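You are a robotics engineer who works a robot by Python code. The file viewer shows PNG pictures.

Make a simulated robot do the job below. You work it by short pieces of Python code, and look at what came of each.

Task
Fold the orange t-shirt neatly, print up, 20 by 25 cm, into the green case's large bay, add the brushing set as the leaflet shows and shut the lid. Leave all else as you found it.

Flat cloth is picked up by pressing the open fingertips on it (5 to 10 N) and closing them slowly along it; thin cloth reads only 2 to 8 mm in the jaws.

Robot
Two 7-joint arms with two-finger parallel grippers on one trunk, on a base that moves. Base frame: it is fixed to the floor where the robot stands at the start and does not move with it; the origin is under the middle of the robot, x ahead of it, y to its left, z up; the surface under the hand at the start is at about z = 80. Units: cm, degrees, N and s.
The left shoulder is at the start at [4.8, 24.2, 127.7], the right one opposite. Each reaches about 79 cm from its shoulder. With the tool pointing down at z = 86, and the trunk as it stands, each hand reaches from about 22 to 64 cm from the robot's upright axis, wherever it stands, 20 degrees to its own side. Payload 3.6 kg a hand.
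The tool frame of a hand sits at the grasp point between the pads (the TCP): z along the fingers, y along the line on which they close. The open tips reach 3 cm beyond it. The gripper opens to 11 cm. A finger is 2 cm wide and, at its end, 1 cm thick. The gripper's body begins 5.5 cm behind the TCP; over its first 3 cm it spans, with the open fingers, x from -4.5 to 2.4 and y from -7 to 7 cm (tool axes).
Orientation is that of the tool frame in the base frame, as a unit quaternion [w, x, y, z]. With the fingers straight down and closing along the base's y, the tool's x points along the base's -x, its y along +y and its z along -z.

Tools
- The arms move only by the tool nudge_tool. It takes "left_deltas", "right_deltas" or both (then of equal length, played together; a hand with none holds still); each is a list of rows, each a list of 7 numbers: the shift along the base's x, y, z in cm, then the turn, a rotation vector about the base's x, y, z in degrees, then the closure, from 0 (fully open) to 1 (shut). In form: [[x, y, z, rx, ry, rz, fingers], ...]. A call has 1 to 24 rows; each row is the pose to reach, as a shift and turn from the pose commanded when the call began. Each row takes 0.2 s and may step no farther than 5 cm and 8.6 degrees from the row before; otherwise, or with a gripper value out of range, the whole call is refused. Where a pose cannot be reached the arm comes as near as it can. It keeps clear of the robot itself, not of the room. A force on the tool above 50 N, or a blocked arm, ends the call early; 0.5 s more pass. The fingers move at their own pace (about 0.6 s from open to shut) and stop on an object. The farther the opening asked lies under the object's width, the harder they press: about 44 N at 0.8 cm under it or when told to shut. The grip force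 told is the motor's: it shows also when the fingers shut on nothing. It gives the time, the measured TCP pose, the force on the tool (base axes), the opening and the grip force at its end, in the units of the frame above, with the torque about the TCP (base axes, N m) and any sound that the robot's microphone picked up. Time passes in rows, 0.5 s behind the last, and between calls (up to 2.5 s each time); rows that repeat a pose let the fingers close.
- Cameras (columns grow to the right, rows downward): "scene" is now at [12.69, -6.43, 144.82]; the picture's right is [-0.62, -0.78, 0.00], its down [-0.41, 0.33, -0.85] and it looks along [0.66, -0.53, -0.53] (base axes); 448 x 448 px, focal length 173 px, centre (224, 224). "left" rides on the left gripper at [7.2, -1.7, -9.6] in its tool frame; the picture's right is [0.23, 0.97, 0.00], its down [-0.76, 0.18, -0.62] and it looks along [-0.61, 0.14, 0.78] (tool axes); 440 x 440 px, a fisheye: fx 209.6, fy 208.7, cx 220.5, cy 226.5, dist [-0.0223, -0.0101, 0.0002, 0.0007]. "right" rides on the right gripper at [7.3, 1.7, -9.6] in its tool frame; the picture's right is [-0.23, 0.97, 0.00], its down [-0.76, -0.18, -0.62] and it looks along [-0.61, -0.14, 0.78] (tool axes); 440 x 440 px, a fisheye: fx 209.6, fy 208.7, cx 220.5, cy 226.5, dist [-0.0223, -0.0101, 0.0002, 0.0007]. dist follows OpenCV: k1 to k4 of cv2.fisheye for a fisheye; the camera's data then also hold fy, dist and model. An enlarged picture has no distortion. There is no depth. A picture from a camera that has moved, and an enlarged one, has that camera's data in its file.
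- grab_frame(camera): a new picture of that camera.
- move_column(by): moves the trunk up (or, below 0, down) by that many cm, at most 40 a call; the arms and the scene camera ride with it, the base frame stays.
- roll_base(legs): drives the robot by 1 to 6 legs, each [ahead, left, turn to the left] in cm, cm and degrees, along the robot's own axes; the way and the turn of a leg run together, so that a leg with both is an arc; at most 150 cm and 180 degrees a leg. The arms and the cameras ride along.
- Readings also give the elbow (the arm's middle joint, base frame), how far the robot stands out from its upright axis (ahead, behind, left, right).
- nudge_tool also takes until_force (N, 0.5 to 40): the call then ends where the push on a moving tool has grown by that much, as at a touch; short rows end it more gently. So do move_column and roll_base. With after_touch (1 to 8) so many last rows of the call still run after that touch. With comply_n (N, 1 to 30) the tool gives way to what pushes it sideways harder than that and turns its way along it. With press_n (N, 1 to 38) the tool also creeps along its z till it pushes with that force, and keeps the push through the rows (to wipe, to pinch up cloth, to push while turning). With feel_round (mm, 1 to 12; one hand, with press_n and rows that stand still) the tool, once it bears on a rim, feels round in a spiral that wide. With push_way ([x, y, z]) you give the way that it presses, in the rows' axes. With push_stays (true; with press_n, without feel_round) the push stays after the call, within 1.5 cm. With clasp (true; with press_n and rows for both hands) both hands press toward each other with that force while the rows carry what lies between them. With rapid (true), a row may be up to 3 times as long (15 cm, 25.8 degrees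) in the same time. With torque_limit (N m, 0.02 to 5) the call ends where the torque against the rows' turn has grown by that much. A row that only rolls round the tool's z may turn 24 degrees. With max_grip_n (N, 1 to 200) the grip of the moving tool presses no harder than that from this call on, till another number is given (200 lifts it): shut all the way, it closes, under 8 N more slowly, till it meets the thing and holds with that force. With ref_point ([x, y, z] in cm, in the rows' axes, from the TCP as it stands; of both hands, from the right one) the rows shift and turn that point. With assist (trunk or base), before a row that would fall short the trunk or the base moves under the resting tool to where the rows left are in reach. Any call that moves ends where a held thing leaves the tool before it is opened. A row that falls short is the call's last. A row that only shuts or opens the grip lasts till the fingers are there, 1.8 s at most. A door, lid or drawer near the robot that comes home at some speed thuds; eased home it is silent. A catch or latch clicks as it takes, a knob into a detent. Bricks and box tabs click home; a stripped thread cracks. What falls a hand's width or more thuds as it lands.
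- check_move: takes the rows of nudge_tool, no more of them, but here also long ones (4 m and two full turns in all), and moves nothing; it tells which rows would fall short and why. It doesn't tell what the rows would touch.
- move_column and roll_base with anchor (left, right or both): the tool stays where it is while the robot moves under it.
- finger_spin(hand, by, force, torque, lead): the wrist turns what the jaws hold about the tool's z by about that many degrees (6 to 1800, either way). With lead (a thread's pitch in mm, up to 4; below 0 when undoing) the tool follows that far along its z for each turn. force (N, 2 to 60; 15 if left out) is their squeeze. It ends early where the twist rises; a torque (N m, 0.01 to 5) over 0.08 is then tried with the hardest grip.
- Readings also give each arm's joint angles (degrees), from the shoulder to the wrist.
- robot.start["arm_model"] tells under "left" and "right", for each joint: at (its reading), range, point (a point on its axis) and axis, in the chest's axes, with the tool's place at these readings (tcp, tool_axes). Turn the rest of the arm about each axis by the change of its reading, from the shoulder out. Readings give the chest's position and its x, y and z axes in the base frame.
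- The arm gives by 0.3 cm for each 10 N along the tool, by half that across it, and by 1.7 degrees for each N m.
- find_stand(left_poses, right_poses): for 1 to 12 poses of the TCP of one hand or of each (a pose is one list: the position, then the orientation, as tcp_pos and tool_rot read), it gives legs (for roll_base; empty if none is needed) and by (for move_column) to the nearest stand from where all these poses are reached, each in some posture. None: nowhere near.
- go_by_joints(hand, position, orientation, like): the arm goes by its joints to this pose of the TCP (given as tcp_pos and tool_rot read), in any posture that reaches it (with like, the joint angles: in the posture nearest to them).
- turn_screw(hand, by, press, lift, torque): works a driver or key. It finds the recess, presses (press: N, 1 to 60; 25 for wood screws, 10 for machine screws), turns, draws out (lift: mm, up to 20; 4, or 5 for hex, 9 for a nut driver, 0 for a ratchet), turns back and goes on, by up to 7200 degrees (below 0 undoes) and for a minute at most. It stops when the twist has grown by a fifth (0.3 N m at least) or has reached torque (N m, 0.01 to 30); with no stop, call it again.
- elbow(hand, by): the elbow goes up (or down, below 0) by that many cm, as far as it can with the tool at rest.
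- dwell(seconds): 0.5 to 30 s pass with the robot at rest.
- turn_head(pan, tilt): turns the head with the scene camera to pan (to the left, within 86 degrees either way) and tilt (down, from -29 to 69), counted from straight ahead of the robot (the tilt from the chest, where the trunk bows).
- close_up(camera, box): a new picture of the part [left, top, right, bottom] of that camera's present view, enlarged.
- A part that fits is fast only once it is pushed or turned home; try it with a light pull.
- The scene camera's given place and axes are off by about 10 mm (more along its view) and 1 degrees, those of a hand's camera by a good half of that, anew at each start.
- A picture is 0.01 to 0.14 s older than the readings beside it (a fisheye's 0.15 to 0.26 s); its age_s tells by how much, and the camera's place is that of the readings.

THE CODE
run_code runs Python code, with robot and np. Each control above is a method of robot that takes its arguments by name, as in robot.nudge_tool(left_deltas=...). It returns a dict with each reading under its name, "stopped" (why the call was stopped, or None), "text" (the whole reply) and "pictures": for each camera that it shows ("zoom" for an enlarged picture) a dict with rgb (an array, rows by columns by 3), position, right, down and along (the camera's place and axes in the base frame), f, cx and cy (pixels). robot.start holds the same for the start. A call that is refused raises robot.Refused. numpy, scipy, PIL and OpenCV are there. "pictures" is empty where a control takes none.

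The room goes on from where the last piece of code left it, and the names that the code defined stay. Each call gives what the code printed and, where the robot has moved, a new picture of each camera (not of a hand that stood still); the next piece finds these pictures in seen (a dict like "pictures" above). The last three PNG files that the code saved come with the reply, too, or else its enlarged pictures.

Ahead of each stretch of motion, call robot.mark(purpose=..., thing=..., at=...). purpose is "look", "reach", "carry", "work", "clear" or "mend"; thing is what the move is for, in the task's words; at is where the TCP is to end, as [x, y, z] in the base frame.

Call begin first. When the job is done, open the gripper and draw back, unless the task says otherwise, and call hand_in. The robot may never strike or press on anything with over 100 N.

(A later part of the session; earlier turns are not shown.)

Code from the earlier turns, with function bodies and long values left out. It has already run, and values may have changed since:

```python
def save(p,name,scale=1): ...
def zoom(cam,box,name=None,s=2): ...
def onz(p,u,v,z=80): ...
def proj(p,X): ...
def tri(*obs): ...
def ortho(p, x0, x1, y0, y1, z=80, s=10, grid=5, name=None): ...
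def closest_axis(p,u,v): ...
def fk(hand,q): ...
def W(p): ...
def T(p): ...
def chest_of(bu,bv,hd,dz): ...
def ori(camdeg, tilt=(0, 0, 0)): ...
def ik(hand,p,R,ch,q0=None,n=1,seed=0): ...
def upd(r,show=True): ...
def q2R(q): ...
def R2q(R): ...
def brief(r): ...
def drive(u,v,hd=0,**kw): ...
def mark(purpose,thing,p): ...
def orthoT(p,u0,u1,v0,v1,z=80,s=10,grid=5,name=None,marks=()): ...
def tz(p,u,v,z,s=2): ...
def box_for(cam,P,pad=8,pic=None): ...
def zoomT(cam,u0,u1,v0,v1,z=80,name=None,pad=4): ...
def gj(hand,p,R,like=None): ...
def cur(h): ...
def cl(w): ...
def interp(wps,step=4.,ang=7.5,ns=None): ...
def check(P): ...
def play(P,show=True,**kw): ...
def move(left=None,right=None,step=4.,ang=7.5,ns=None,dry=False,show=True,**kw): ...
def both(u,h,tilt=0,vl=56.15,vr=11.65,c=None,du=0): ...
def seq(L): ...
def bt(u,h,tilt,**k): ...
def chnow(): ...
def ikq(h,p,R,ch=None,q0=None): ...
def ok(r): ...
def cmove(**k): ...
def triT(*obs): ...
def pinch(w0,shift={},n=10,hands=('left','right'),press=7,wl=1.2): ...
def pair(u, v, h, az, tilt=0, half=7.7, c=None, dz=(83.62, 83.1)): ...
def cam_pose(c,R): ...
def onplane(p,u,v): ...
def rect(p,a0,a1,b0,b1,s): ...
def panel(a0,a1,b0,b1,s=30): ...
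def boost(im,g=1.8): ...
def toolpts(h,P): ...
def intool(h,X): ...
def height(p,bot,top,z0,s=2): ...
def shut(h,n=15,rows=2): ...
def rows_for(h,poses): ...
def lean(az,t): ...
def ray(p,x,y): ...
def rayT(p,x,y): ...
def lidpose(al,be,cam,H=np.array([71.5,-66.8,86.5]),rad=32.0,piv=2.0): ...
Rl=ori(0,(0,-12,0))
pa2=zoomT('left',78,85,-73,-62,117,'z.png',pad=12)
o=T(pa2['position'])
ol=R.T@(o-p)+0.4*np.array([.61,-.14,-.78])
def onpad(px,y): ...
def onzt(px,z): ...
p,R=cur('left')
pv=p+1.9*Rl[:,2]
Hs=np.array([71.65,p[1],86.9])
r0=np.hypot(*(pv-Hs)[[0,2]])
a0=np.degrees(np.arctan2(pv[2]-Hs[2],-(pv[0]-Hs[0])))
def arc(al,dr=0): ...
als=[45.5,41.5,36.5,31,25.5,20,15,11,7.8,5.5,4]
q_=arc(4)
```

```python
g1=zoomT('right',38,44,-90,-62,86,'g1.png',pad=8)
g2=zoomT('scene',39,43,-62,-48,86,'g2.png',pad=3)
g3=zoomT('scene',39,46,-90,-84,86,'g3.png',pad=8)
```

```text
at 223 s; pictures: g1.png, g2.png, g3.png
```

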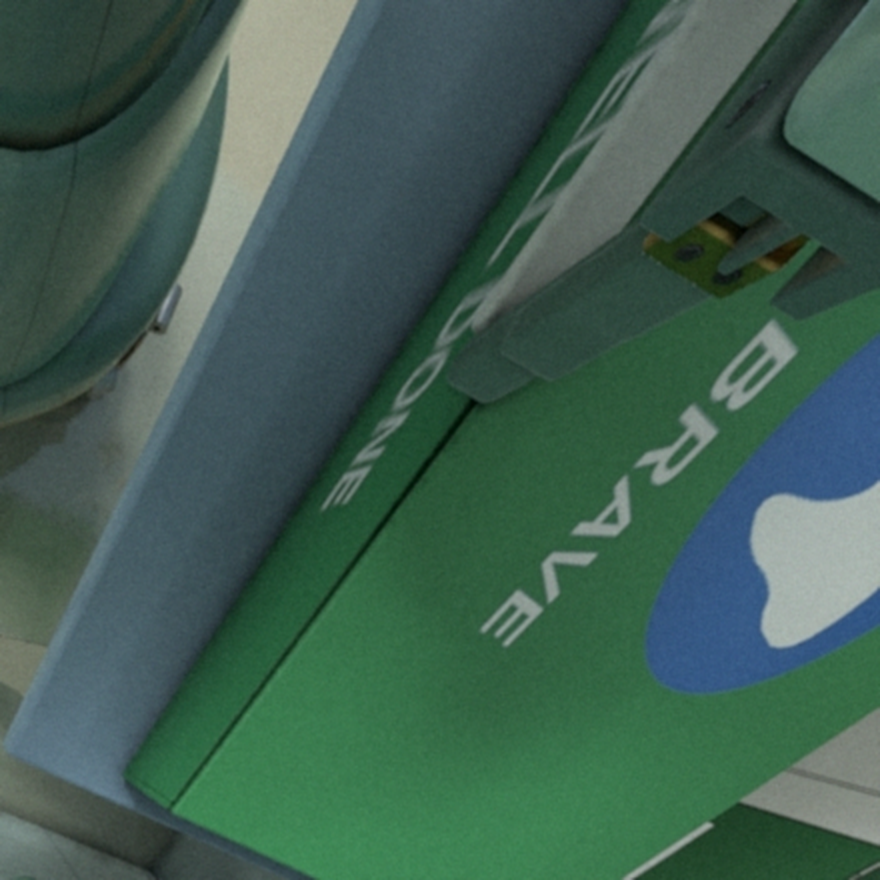

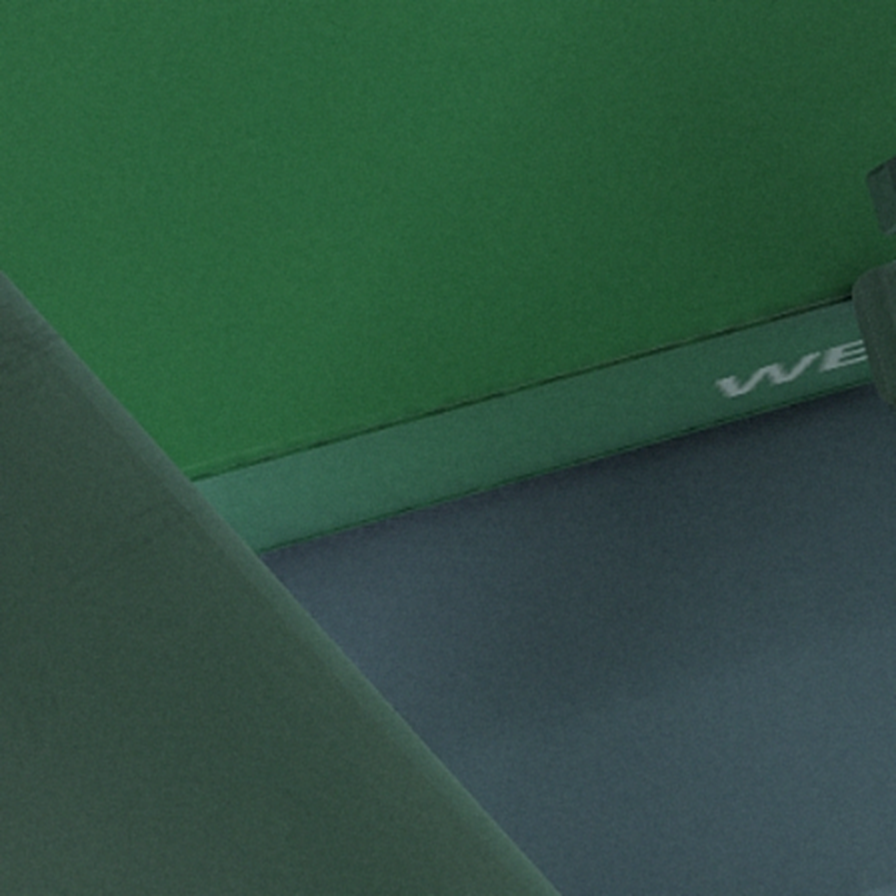

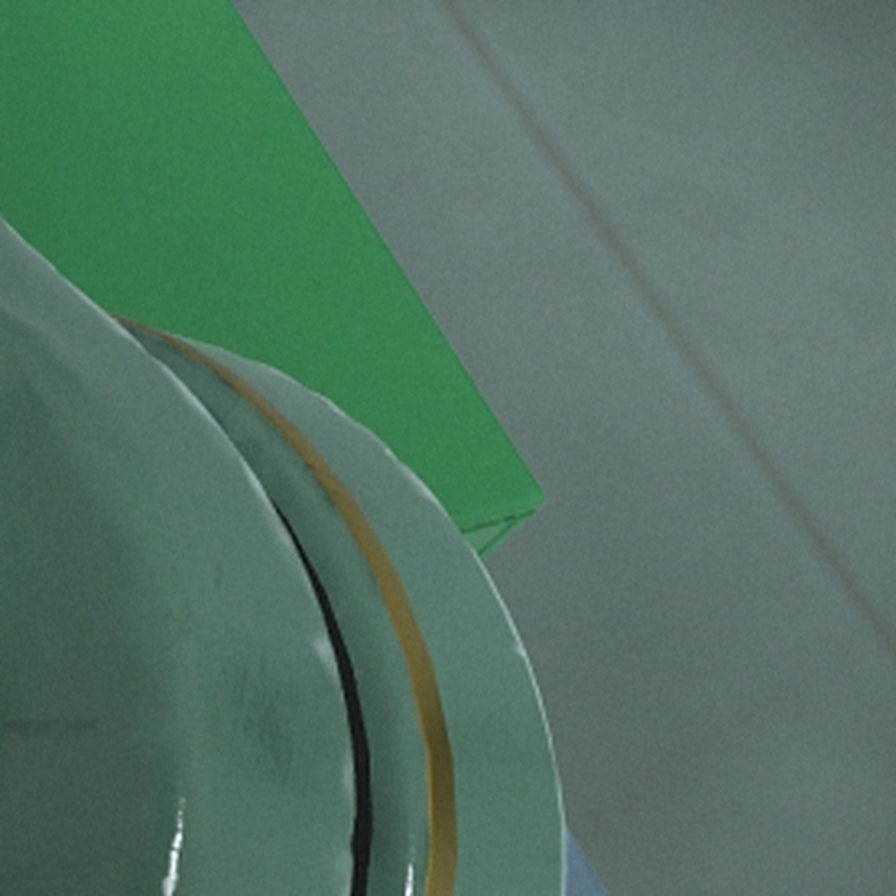

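```python
p,R=cur('left')
r=move(left=[((p[0]+.05,p[1],p[2]-2.0),Rl,None)],ns=[8],until_force=7)
g1b=zoomT('right',38,44,-90,-62,86,'g1.png',pad=8)
g2b=zoomT('scene',39,43,-62,-48,86,'g2.png',pad=3)
pa4=zoomT('left',36,43,-73,-62,87,'z.png',pad=12)
```

```text
t 224.5 stopped: stopped in row 3 (left hand): the force on the tool changed by as much as was asked; the commanded pose now lies on the row's line, as far along as the tool got
  left T [39.02, -67.51, 90.5] z [0.21, 0.0, -0.98] x [0.98, -0.0, 0.21] F [0.4, 1.8, 1.9] w 6.99 g 8.2 q [69.0, 18.0, -103.0, 116.0, 93.0, -116.0, 17.0] el [61.0, -55.0, 114.0]
  right T [24.54, -92.51, 105.02] z [0.0, 0.0, -1.0] x [-0.55, 0.84, 0.0] F [0.3, -0.6, 0.0] w 6.37 g 0.0 q [102.0, 45.0, -106.0, 111.0, 119.0, -93.0, 94.0] el [-4.0, -94.0, 130.0]
  > left joints allow a turn about the tool's z of: [190.0, -150.0]
  > stopped in row 3 (left hand): the force on the tool changed by as much as was asked; the commanded pose now lies on the row's line, as far along as the tool got
  base [ 16.8 -45.5] -56.0 chest z 128.01
at 224 s; pictures: scene, g1.png, g2.png, z.png
```

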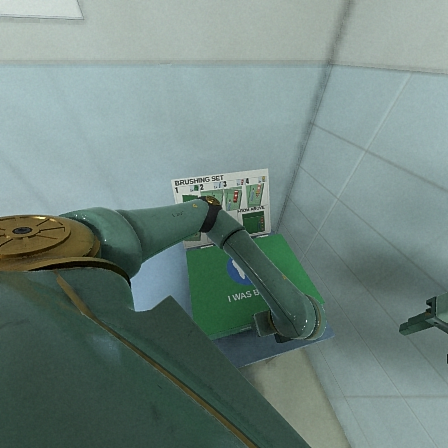

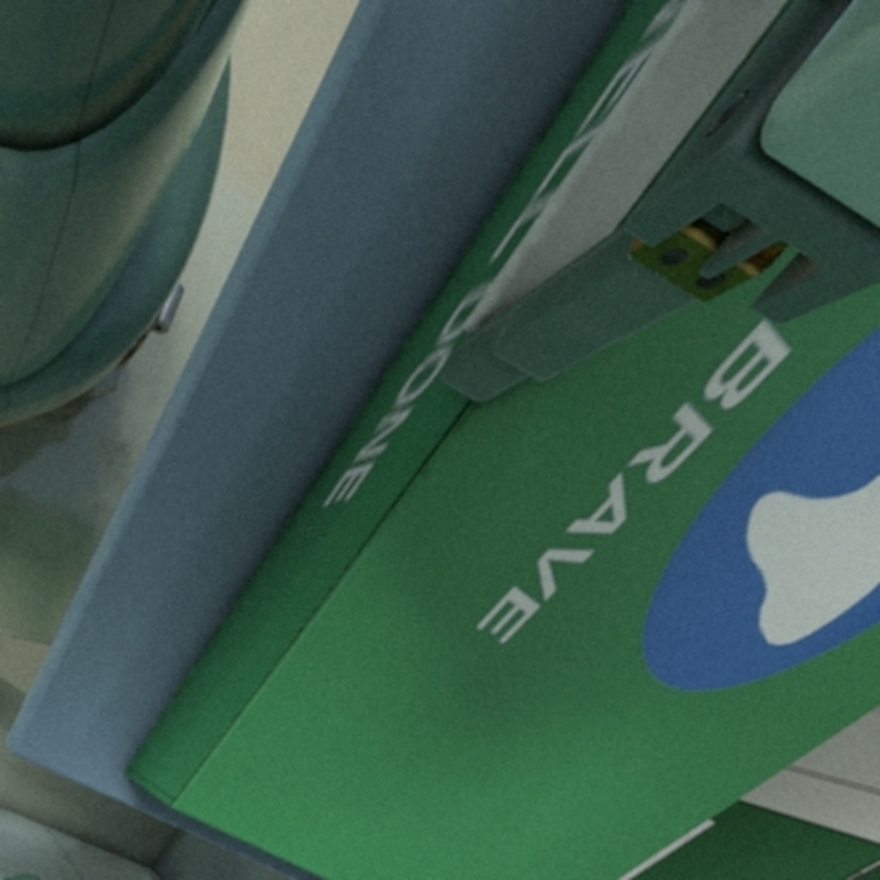

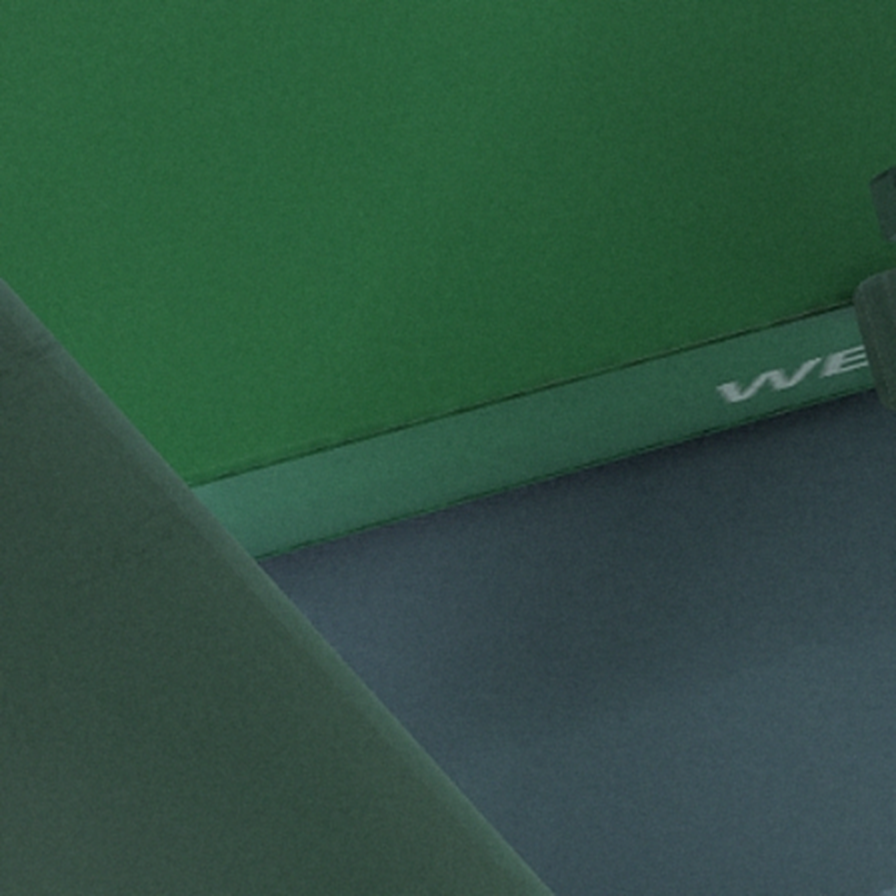

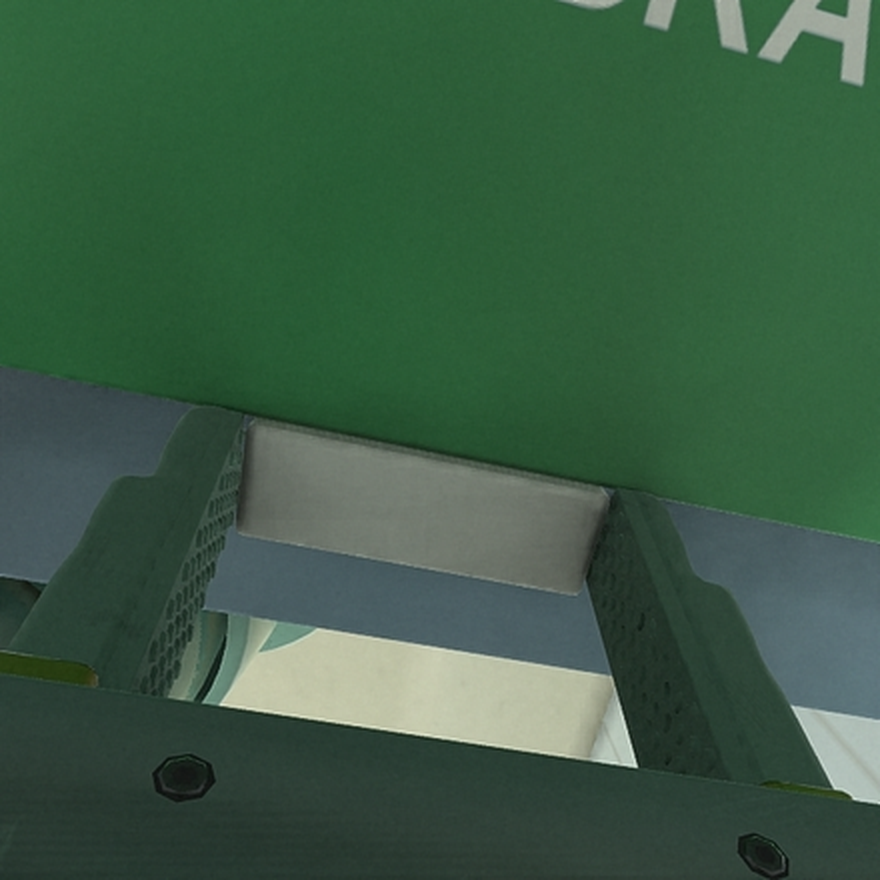

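```python
pe=(42,-67.5,104)
mark('clear','lid',pe)
r=cmove(left=[(None,None,cl(8.6)),((38.8,-67.5,95),None,cl(10.5)),(pe,None,0.)],ns=[2,2,3])
g1b=zoomT('right',38,44,-90,-55,86,'g1.png',pad=8)
pa5=zoomT('left',36,72,-88,-47,87,'z.png',pad=4)
pb5=zoomT('scene',34,95,-92,-30,85,'zs.png',pad=4)
```

```text
CHECK 7 rows: every row is in reach
t 226.6 stopped: None
  left T [41.91, -67.45, 104.0] z [0.21, 0.01, -0.98] x [0.98, 0.0, 0.21] F [-0.3, 0.5, 0.0] w 10.79 g 0.0 q [90.0, 23.0, -97.0, 127.0, 119.0, -120.0, 22.0] el [64.0, -55.0, 125.0]
  right T [24.55, -92.54, 104.99] z [-0.0, 0.0, -1.0] x [-0.55, 0.84, 0.0] F [0.3, -0.7, -0.1] w 6.37 g 0.0 q [101.0, 45.0, -106.0, 111.0, 118.0, -93.0, 94.0] el [-4.0, -94.0, 130.0]
  > left joints allow a turn about the tool's z of: [220.0, -170.0]
  base [ 16.8 -45.5] -56.0 chest z 128.12
at 227 s; pictures: scene, left, g1.png, z.png, zs.png
```

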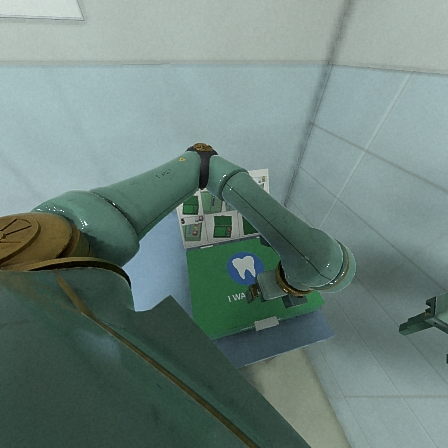

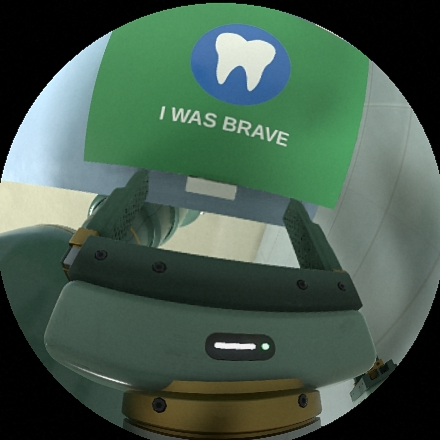

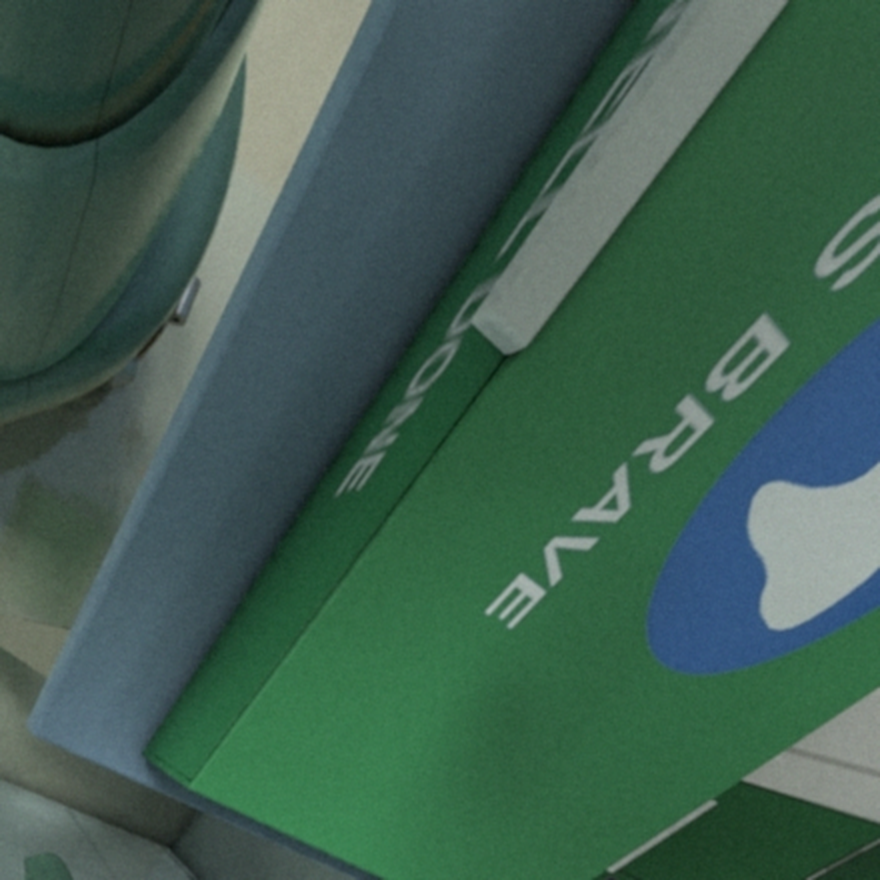

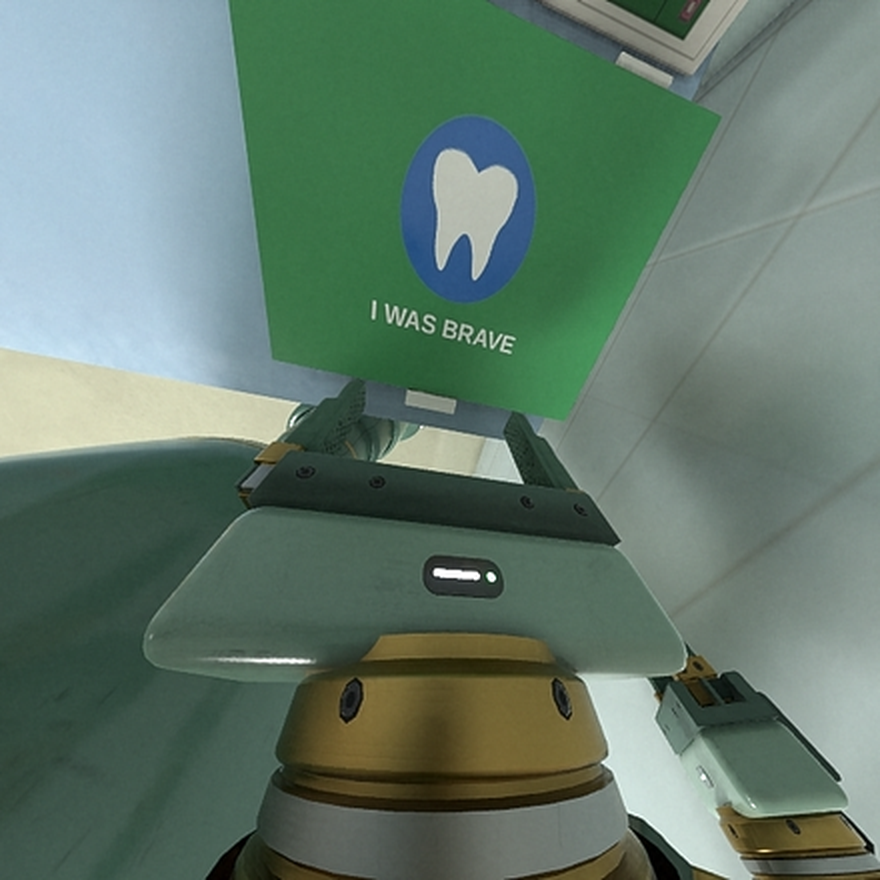

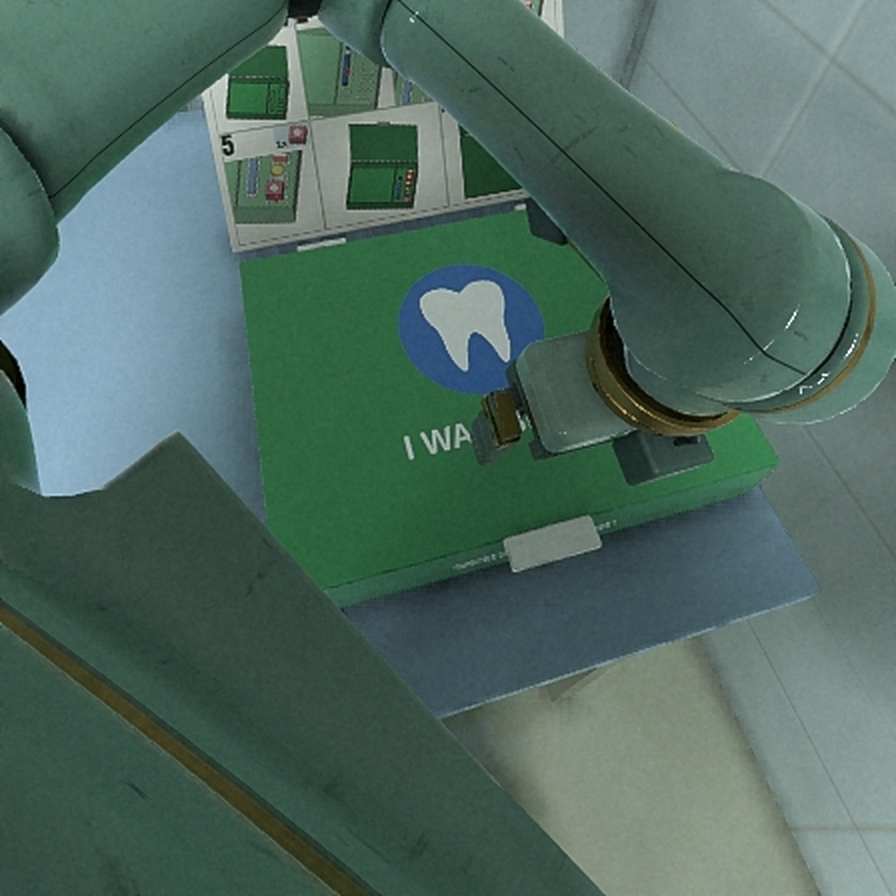

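```python
print([tz(pa5,*x,87.2).round(1) for x in [(272,358),(568,420),(721,117)]])
print([tz(pb5,*x,87.2).round(1) for x in [(240,262),(778,462)]])
```

```text
[array([ 40.4, -47.5,  87.2]), array([ 40.9, -87.9,  87.2]), array([ 69.6, -86.9,  87.2])]
[array([ 71.3, -47.2,  87.2]), array([ 41.1, -87.1,  87.2])]
at 227 s; pictures: none, as the robot has not moved
```

Request:
hand_in()

```text
Handed in.
```

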